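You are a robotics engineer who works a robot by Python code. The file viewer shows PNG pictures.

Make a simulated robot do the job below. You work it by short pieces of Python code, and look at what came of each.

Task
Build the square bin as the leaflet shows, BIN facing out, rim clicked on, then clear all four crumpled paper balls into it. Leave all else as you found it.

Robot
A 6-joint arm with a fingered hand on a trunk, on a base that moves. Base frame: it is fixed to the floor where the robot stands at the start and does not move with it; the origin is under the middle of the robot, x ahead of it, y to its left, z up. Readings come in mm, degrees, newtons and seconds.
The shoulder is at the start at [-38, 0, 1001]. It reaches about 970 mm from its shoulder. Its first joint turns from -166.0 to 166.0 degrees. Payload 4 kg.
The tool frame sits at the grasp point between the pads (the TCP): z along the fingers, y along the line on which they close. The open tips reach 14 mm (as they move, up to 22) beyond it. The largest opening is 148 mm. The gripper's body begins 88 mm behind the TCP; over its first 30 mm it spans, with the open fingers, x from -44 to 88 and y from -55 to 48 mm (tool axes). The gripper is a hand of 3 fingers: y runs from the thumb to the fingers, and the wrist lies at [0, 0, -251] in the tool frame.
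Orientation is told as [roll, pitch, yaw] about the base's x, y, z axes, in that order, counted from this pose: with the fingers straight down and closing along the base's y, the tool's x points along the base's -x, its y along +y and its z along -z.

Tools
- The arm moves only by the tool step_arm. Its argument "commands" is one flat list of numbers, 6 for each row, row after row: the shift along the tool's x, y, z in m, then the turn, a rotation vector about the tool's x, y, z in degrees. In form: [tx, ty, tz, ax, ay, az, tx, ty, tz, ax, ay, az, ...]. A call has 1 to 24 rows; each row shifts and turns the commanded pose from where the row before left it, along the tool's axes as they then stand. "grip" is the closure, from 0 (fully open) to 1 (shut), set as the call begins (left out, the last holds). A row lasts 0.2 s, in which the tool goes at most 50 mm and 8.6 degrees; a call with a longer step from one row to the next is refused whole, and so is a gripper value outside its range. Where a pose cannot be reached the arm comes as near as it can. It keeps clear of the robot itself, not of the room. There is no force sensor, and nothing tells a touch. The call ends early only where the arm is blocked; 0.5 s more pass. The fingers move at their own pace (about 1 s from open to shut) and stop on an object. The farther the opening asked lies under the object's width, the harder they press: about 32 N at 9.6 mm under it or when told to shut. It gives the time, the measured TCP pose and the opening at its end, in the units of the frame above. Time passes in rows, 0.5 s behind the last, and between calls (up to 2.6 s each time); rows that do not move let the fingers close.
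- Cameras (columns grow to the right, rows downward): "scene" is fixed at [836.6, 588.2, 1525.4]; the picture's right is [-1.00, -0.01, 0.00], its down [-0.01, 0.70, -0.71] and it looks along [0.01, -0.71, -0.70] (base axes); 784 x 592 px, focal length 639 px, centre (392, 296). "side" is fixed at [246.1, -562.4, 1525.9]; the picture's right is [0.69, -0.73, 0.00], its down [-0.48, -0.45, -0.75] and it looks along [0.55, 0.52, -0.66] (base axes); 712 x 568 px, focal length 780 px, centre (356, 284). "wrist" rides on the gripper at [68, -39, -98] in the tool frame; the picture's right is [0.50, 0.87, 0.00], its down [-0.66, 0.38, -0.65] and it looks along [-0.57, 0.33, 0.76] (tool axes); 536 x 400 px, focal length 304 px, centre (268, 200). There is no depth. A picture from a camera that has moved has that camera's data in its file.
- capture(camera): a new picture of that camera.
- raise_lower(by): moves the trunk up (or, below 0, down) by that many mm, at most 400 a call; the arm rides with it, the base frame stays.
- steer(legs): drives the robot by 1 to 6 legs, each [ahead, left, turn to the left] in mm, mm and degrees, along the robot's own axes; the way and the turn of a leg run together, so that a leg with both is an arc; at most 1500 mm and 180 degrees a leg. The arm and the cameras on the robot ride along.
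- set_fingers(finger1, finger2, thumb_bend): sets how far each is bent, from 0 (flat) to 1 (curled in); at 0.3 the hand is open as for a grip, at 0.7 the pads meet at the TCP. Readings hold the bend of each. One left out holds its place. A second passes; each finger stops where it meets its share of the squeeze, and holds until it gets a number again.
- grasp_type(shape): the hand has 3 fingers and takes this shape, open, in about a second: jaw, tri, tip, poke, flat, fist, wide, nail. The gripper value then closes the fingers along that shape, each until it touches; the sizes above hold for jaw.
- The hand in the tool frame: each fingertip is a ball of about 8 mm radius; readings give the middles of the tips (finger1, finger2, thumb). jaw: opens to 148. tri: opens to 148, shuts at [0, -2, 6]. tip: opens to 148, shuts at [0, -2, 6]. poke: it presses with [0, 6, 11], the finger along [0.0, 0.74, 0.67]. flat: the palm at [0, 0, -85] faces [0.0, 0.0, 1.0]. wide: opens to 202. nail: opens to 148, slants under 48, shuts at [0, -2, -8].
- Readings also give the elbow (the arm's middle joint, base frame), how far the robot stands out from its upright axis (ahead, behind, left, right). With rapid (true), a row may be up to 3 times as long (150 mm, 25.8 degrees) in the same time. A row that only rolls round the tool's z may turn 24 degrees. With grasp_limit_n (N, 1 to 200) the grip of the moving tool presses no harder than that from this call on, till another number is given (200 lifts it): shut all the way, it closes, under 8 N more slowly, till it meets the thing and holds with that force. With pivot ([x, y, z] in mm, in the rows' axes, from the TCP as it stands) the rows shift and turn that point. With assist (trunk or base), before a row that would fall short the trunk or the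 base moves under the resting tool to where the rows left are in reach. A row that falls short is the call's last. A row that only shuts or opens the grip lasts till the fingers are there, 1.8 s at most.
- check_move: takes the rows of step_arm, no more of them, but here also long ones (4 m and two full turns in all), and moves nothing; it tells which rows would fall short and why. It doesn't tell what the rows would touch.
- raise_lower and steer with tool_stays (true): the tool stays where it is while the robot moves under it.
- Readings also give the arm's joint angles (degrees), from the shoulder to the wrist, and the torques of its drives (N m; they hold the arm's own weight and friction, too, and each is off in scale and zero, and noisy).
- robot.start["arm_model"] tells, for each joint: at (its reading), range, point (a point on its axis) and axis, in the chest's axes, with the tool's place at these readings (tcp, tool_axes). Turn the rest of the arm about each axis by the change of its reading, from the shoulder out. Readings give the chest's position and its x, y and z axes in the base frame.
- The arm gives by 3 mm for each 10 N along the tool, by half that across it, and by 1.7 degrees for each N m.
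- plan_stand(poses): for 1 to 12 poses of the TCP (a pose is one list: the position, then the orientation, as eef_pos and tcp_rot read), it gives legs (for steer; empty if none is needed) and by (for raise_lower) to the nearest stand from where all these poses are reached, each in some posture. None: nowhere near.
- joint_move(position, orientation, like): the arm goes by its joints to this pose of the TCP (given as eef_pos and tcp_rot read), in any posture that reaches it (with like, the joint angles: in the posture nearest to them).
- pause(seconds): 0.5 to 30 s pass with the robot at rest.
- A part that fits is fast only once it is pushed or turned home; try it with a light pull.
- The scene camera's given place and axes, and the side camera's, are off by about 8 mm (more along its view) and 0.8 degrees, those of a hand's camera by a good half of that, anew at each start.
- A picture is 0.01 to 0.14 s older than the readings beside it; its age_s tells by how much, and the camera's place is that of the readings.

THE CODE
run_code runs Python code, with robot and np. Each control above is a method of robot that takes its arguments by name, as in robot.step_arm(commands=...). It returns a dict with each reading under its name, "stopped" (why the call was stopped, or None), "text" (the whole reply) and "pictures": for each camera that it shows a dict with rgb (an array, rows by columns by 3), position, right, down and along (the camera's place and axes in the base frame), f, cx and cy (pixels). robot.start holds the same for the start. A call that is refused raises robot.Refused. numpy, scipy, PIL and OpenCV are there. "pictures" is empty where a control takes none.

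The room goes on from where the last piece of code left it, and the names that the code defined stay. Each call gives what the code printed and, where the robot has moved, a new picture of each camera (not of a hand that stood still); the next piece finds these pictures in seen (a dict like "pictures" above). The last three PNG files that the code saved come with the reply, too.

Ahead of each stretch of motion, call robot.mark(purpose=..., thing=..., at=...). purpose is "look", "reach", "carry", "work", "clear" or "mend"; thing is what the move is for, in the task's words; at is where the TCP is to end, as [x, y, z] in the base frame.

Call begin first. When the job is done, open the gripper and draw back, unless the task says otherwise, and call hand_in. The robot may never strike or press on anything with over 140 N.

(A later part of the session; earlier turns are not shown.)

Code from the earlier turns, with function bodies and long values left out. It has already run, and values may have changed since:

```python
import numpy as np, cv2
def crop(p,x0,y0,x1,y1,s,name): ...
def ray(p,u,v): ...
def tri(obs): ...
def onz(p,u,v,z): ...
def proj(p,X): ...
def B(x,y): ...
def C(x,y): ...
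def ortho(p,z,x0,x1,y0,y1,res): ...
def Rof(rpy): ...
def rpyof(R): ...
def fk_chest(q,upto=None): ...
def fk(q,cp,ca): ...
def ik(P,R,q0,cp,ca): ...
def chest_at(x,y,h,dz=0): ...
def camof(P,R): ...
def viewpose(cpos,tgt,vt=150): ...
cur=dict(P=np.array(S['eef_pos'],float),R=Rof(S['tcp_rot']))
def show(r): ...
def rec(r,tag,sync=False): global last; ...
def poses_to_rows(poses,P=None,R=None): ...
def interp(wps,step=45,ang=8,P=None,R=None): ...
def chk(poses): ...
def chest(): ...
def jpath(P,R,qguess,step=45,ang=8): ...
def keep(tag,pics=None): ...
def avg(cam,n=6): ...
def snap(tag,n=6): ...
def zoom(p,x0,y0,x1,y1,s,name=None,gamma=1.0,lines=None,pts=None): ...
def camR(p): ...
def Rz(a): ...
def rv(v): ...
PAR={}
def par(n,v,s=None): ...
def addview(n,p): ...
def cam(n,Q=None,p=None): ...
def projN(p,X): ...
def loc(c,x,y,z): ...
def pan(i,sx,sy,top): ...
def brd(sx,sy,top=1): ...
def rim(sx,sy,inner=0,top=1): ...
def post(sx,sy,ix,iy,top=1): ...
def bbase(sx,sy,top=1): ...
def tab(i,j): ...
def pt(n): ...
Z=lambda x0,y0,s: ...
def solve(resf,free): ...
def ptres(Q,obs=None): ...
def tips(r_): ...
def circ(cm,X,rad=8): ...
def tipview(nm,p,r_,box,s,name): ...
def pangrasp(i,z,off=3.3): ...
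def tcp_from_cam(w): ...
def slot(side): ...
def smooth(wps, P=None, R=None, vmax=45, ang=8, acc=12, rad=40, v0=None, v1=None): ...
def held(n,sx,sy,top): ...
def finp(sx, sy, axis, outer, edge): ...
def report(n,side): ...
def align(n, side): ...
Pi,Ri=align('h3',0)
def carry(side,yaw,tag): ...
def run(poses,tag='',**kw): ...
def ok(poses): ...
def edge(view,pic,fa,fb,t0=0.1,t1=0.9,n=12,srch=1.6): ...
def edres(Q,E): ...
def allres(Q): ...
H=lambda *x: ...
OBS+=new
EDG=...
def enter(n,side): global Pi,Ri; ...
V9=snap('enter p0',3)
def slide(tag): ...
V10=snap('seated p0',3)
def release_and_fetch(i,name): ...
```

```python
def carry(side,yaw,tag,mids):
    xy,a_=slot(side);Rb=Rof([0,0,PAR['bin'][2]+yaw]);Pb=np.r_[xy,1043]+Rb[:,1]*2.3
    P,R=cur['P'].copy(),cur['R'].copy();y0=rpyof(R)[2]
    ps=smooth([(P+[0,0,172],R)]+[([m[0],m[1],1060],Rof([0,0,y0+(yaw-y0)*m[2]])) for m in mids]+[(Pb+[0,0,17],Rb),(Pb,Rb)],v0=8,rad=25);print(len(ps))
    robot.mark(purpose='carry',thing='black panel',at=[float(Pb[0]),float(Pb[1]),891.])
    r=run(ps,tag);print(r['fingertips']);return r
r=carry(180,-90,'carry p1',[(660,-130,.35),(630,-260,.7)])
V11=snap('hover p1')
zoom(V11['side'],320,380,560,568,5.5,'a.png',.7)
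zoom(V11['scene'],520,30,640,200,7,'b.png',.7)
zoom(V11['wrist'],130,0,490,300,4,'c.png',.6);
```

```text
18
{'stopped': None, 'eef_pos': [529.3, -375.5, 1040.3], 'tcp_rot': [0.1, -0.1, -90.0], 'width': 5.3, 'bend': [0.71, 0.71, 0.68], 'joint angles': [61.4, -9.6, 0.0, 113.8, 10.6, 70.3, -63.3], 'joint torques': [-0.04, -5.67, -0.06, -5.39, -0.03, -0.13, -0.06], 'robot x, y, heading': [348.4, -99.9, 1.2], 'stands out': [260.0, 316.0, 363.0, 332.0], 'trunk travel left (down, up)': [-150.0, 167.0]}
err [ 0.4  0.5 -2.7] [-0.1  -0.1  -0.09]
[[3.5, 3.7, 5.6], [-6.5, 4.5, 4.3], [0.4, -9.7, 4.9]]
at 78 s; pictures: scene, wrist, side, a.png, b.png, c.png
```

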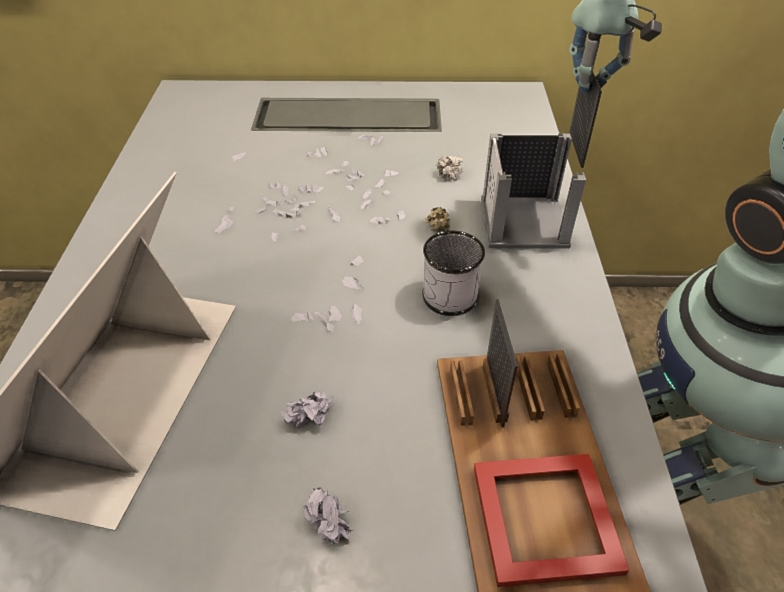

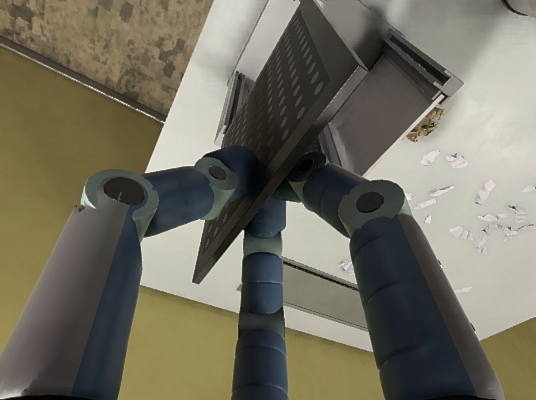

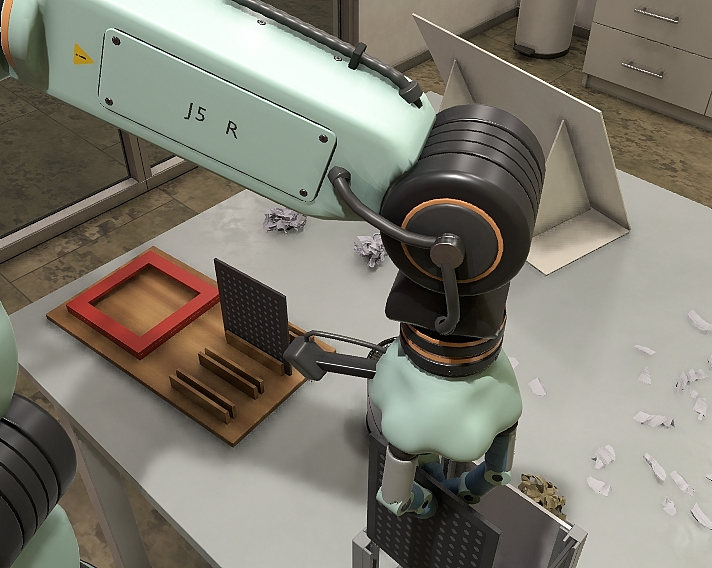

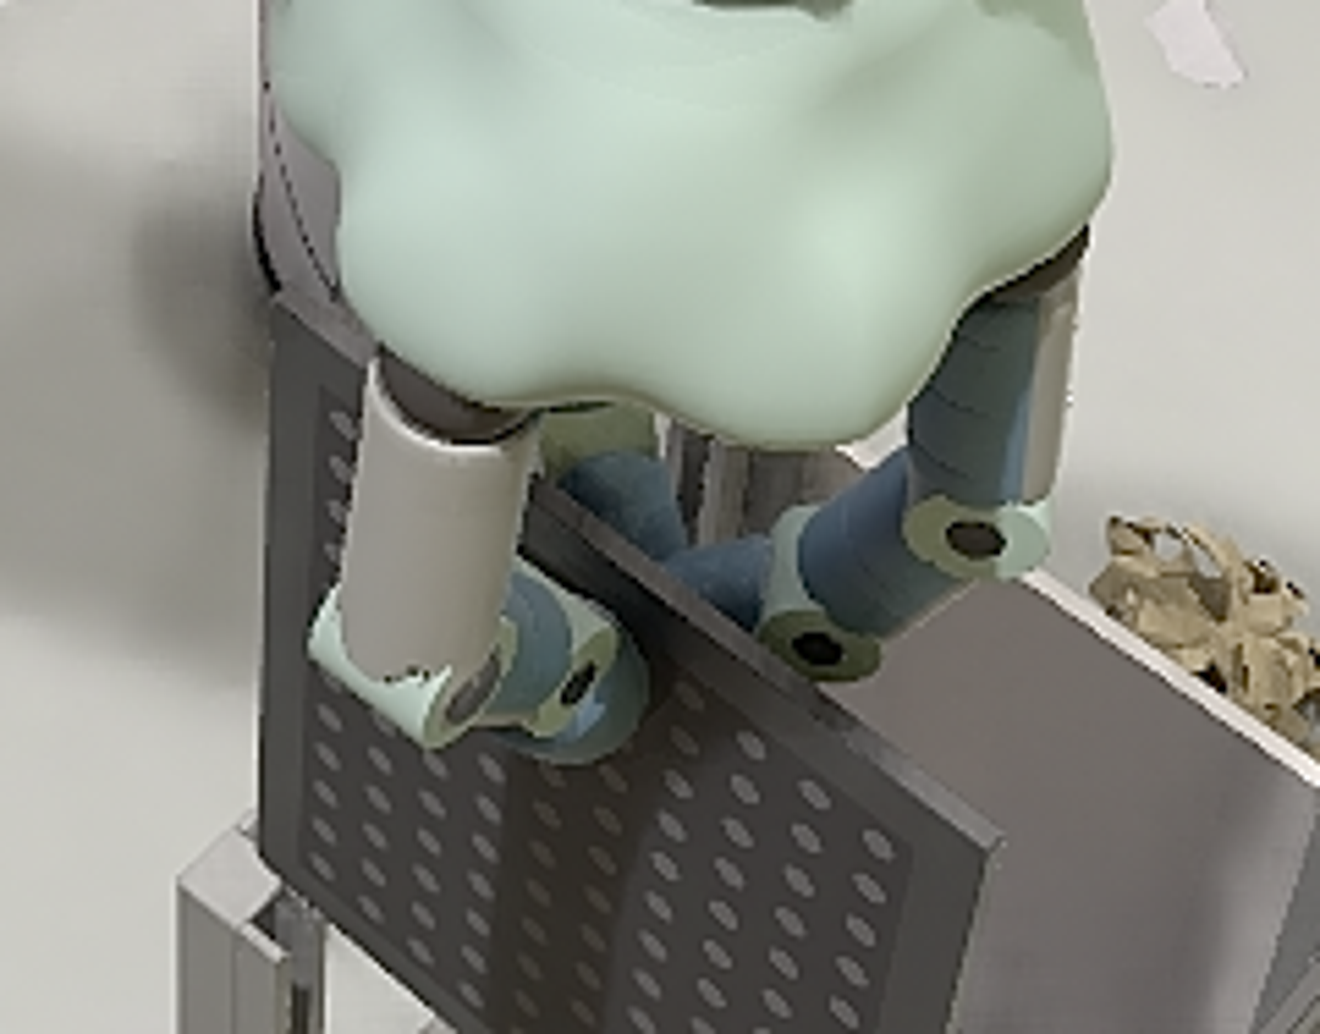

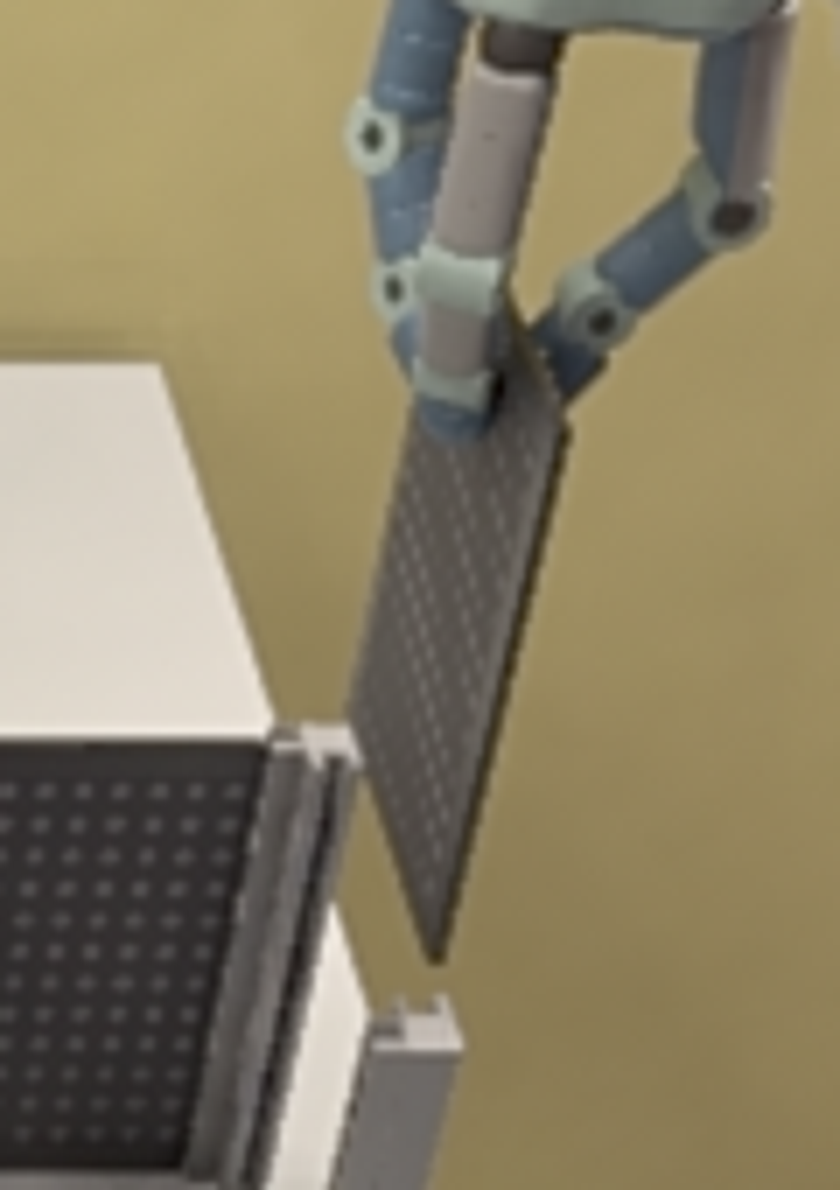

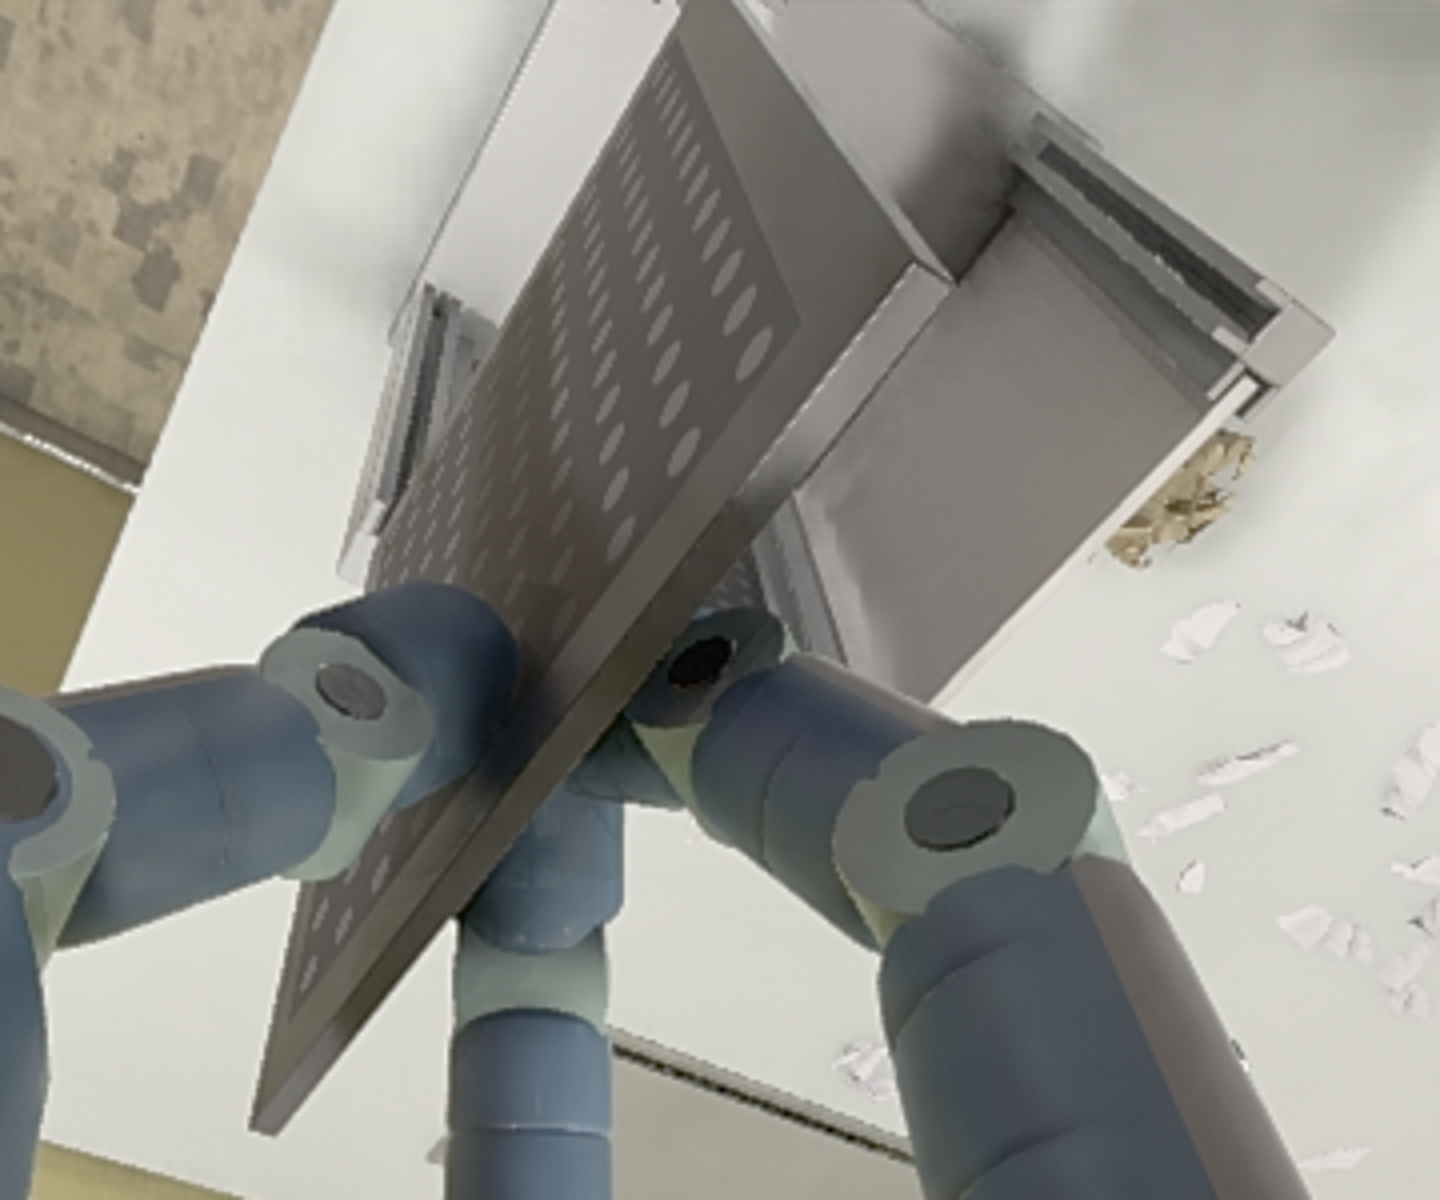

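```python
par('h1',[526,-376,1054,0,0,180],50)
addview('w11',V11['wrist']);a=Z(320,380,5.5);b=Z(520,30,7);c=Z(130,0,4);H=lambda *x:held('h1',*x)
new=[('side',H(1,-1,1),a(273,302)),('side',H(1,1,1),a(985,853)),('side',H(-1,1,1),a(1004,837)),('side',H(1,-1,0),a(257,853)),
('scene',H(0,-1,0),b(436,965)),('scene',H(0,-1,1),b(566,428)),('scene',H(-1,1,0),b(347,718)),
('w11',H(1,-1,1),c(915,260)),('w11',H(-1,-1,1),c(953,284)),('w11',H(1,1,1),c(248,1128)),('w11',H(-1,1,1),c(274,1136)),('w11',H(1,1,0),c(374,556)),
('w11',post(1,1,0,0),c(1337,333)),('w11',post(1,1,0,1),c(1279,388)),('w11',post(1,1,1,1),c(1242,355)),('w11',post(-1,-1,0,0),c(335,573))]
OBS+=new
SDV=solve(allres,PAR.keys());report('h1',180)
ne=[edge('w11',V11['wrist'],H(1,1,0),H(1,-1,0),.3,.85),edge('w11',V11['wrist'],H(-1,-1,0),H(-1,-1,1),.4,.8),edge('w11',V11['wrist'],H(1,1,1),H(1,1,0),.03,.25),
 edge('side',V11['side'],H(1,-1,0),H(1,-1,1),.1,.7),edge('side',V11['side'],H(1,-1,0),H(1,1,0),.15,.35),
 edge('scene',V11['scene'],H(-1,1,0),H(-1,-1,0),.3,.9),edge('scene',V11['scene'],H(-1,1,0),H(-1,1,1),.1,.6),edge('scene',V11['scene'],H(1,-1,0),H(1,-1,1))]
EDG+=ne;print([len(e[3]) for e in ne])
SDV=solve(allres,PAR.keys());report('h1',180)
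for n in ['pdim','bin','h1','v_w11']: print(n,PAR[n].round(2),SDV[n].round(2))
print(ptres(PAR,new).round(1).reshape(-1,2).T,[float(edres(PAR,[e]).mean().round(2)) for e in ne])
```

```text
bot 1 [ 1.18 56.42 13.75]
bot -1 [ -0.83 -61.2   14.49]
top 1 [  1.05  57.3  151.7 ]
top -1 [ -0.96 -60.33 152.44]
groove bottoms at 60.63 half groove 4.03
[12, 2, 12, 12, 11, 12, 12, 12]
bot 1 [ 1.57 56.47 13.59]
bot -1 [ -0.5  -61.14  14.28]
top 1 [  1.07  57.29 151.64]
top -1 [ -0.99 -60.32 152.33]
groove bottoms at 60.61 half groove 4.03
pdim [117.62   3.45 898.6 ] [0.22 0.07 2.75]
bin [ 593.15 -375.91    0.06   73.1    12.49  903.6    75.07  763.62] [0.56 0.54 0.08 0.15 0.07 2.78 0.37 2.87]
h1 [ 526.26 -374.46 1055.58    0.34    0.21  179.05] [0.57 0.59 2.76 0.1  0.08 0.1 ]
v_w11 [ 0.8   1.05 -1.31  0.05  0.05 -0.02] [0.5  0.46 0.46 0.07 0.07 0.07]
code40:16: RuntimeWarning: Mean of empty slice.
  print(ptres(PAR,new).round(1).reshape(-1,2).T,[float(edres(PAR,[e]).mean().round(2)) for e in ne])
numpy/_core/_methods.py:144: RuntimeWarning: invalid value encountered in scalar divide
  ret = ret.dtype.type(ret / rcount)
[[ 0.1 -0.  -0.4 -0.3  0.1  0.1 -0.3 -0.1  0.  -0.   0.1 -0.2  0.   0.9 -0.4  0.3]
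 [-0.1  0.4 -0.1  0.6  0.7  0.7 -0.6 -0.5  0.5  0.2  0.3 -0.9 -0.1 -0.2  0.2  0.1]] [0.12, nan, -0.02, -0.02, 0.06, -0.01, 0.07, -0.09]
at 78 s; pictures: none, as the robot has not moved
```

```python
enter('h1',180)
V12=snap('enter p1',3)
zoom(V12['scene'],520,30,640,200,6,'b.png',.7)
zoom(V12['side'],320,420,520,568,5,'a.png',.7)
zoom(V12['wrist'],130,0,490,300,3,'c.png',.6);
```

```text
dR [-0.34 -0.21  1.01]
[ 529.02536784 -377.51458204 1029.08330139] [ 528.91226372 -375.9713409  1043.        ]
{'stopped': None, 'eef_pos': [529.3, -378.7, 1016.6], 'tcp_rot': [0.1, -0.7, -89.1], 'width': 5.3, 'bend': [0.71, 0.71, 0.68], 'joint angles': [60.6, -8.6, 0.0, 116.8, 10.6, 65.8, -64.2], 'joint torques': [0.68, -6.45, 0.06, -4.89, 0.0, -0.03, -0.11], 'robot x, y, heading': [348.4, -99.9, 1.2], 'stands out': [260.0, 316.0, 363.0, 334.0], 'trunk travel left (down, up)': [-150.0, 167.0]}
err [ 0.3 -1.2 -0.5] [-0.36  0.1  -0.19]
[[3.5, 3.7, 5.6], [-6.5, 4.5, 4.3], [0.4, -9.7, 4.9]]
at 79 s; pictures: scene, wrist, side, b.png, a.png, c.png
```

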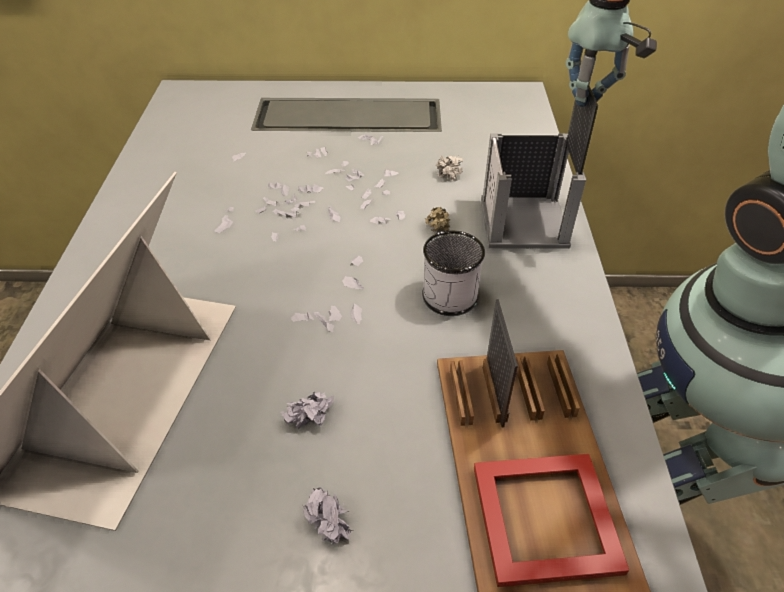

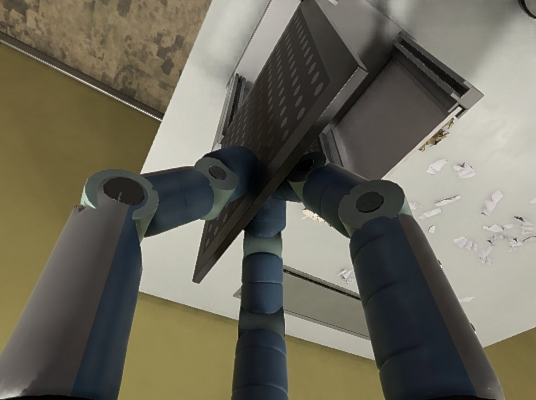

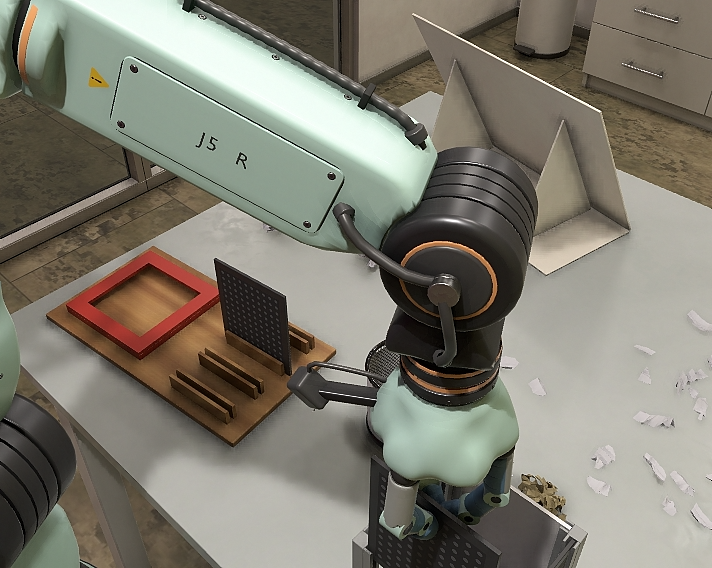

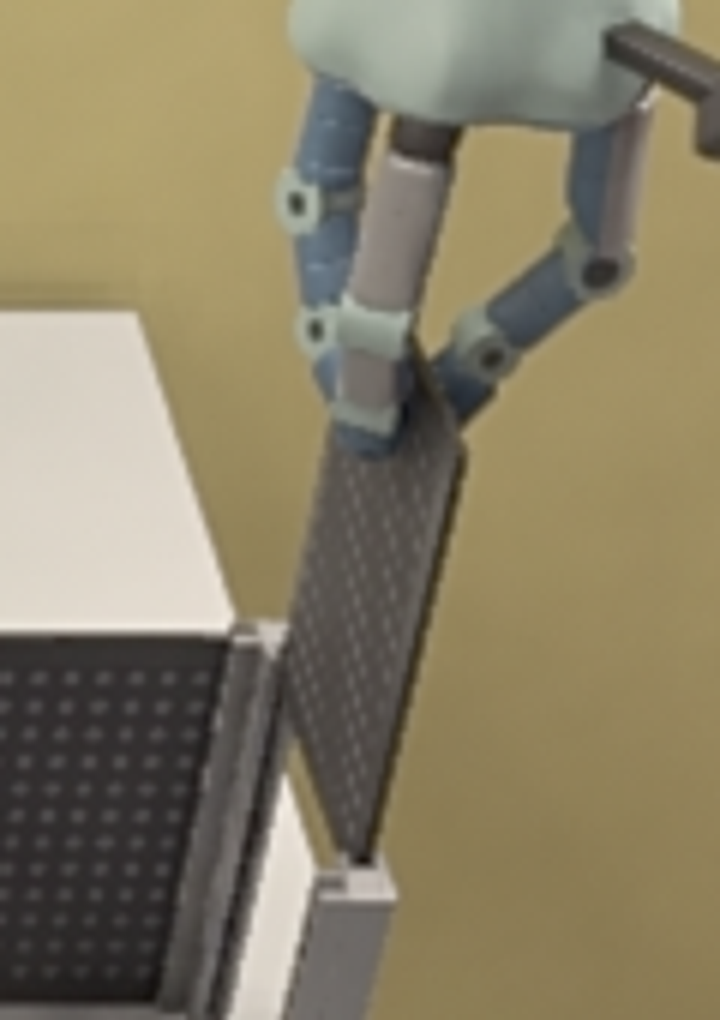

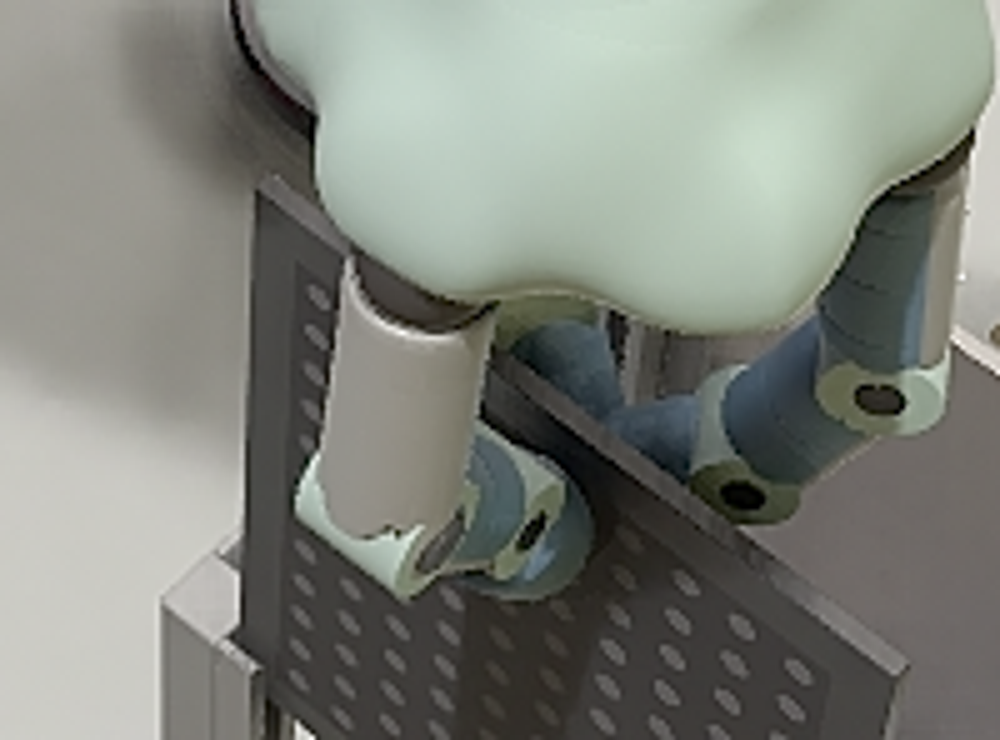

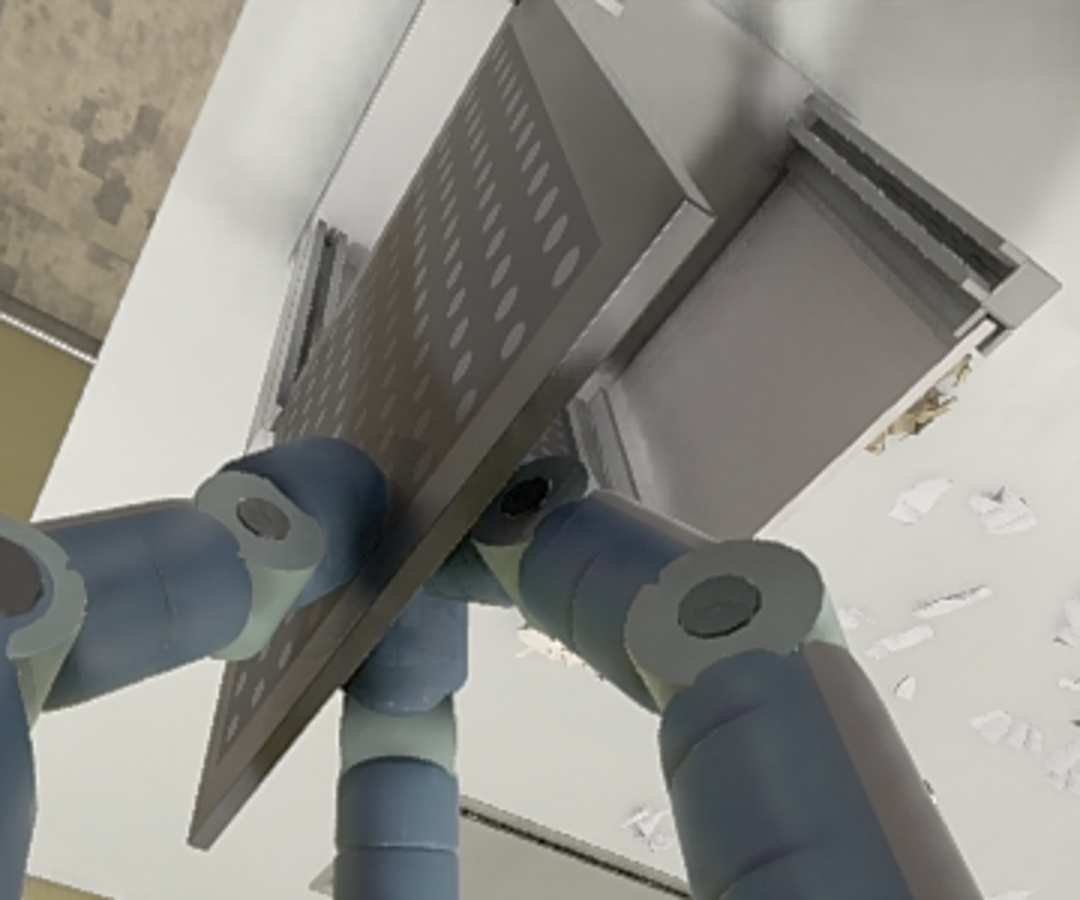

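```python
slide('slide p1')
V13=snap('seated p1',3)
zoom(V13['scene'],470,90,620,260,6,'b.png',.8)
zoom(V13['wrist'],0,0,536,400,2.2,'c.png',.6);
```

```text
{'stopped': None, 'eef_pos': [530.3, -378.5, 889.7], 'tcp_rot': [0.1, -0.7, -89.2], 'width': 5.3, 'bend': [0.71, 0.71, 0.68], 'joint angles': [56.9, 1.4, 0.0, 129.0, 13.5, 43.5, -65.9], 'joint torques': [0.02, -7.15, -0.4, -4.59, -0.26, -0.96, -0.08], 'robot x, y, heading': [348.4, -99.9, 1.2], 'stands out': [260.0, 316.0, 363.0, 339.0], 'trunk travel left (down, up)': [-150.0, 167.0]}
err [ 1.3 -1.   1.6] [-0.36  0.1  -0.29]
[[3.5, 3.7, 5.6], [-4.9, 4.7, 4.7], [0.4, -9.7, 4.9]]
at 82 s; pictures: scene, wrist, side, b.png, c.png
```

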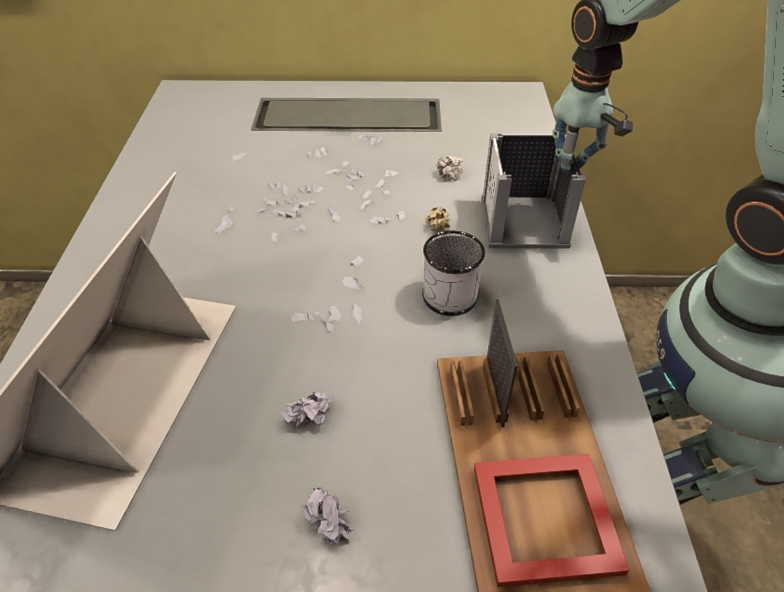

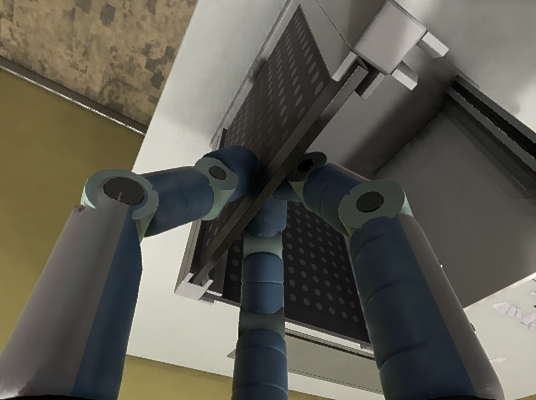

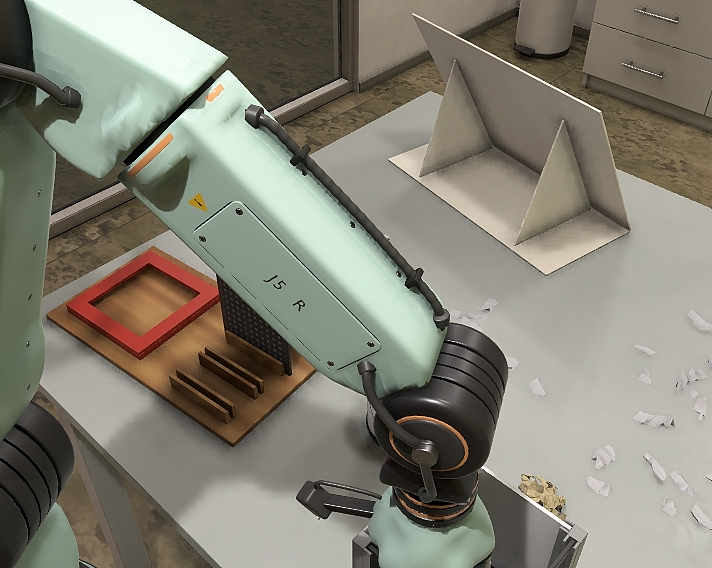

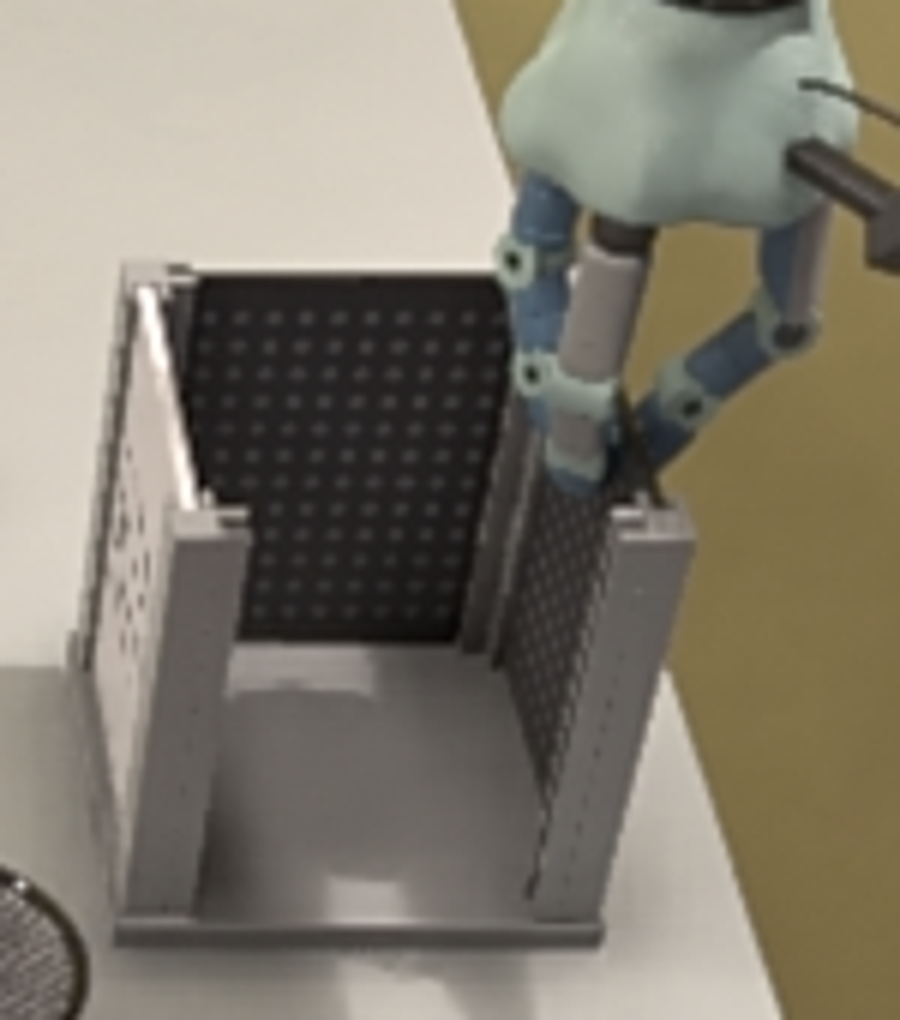

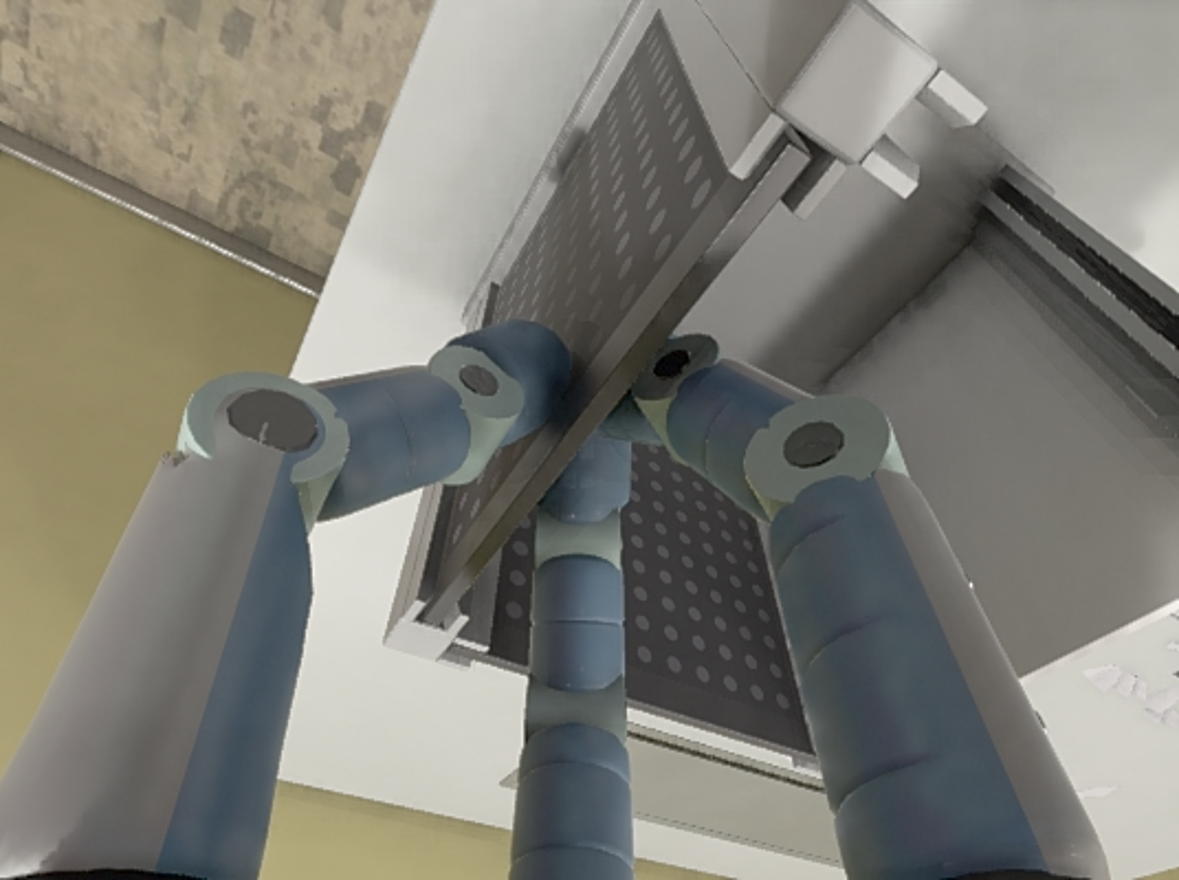

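```python
r=release_and_fetch(2,'black panel')
assert 2<r['width']<8
r=carry(90,0,'carry p2',[(670,-150,.5)])
V14=snap('hover p2')
zoom(V14['side'],330,320,570,568,5,'a.png',.7)
zoom(V14['scene'],480,50,620,210,7,'b.png',.7)
zoom(V14['wrist'],30,0,390,300,4,'c.png',.6);
```

```text
17 every row is in reach
{'stopped': None, 'eef_pos': [529.1, -380.1, 889.7], 'tcp_rot': [0.2, -0.8, -89.0], 'width': 26.4, 'bend': [0.63, 0.63, 0.63], 'joint angles': [57.0, 1.4, 0.0, 128.9, 13.5, 43.5, -66.0], 'joint torques': [0.9, -7.46, 0.1, -4.08, -0.03, 0.06, -0.1], 'robot x, y, heading': [348.4, -99.9, 1.2], 'stands out': [260.0, 316.0, 363.0, 343.0], 'trunk travel left (down, up)': [-150.0, 167.0]}
err [ 0.1 -2.6  1.6] [-0.46 -0.   -0.09]
[[18.2, 10.9, 5.3], [-18.0, 10.1, 6.9], [0.1, -22.1, 6.2]]
{'stopped': None, 'eef_pos': [697.7, 33.3, 885.5], 'tcp_rot': [-0.1, -0.4, -84.7], 'width': 26.5, 'bend': [0.63, 0.63, 0.63], 'joint angles': [-19.2, 5.0, 0.0, 118.6, -5.5, 46.0, 18.6], 'joint torques': [-1.08, -9.22, -0.24, -4.27, -0.05, 0.01, -0.05], 'robot x, y, heading': [348.4, -99.9, 1.2], 'stands out': [412.0, 316.0, 363.0, 260.0], 'trunk travel left (down, up)': [-150.0, 167.0]}
err [ 1.2 -1.6 -3. ] [-0.41  0.06 -0.16]
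{'stopped': None, 'eef_pos': [697.6, 33.5, 885.3], 'tcp_rot': [-0.1, -0.4, -84.7], 'width': 2.3, 'bend': [0.7, 0.7, 0.69], 'joint angles': [-19.2, 5.0, 0.0, 118.6, -5.5, 46.0, 18.6], 'joint torques': [-1.65, -9.47, 0.26, -4.1, -0.02, 0.0, -0.1], 'robot x, y, heading': [348.4, -99.9, 1.2], 'stands out': [412.0, 316.0, 363.0, 260.0], 'trunk travel left (down, up)': [-150.0, 167.0]}
err [ 1.1 -1.4 -3.2] [-0.41  0.06 -0.16]
[[5.1, 4.8, 5.1], [-5.2, 4.5, 6.3], [0.1, -9.4, 6.0]]
18
{'stopped': None, 'eef_pos': [593.3, -307.6, 1042.4], 'tcp_rot': [-0.3, -0.3, -0.3], 'width': 1.5, 'bend': [0.71, 0.71, 0.7], 'joint angles': [44.6, -12.2, 0.0, 113.8, 8.4, 70.1, -135.4], 'joint torques': [-0.38, -6.09, -0.01, -5.35, -0.1, -0.11, -0.05], 'robot x, y, heading': [348.4, -99.9, 1.2], 'stands out': [297.0, 316.0, 363.0, 273.0], 'trunk travel left (down, up)': [-150.0, 167.0]}
err [ 0.2 -0.8 -0.6] [-0.3  -0.3  -0.36]
[[4.8, 5.7, 4.4], [-4.0, 4.9, 5.3], [0.2, -7.5, 5.6]]
at 92 s; pictures: scene, wrist, side, a.png, b.png, c.png
```

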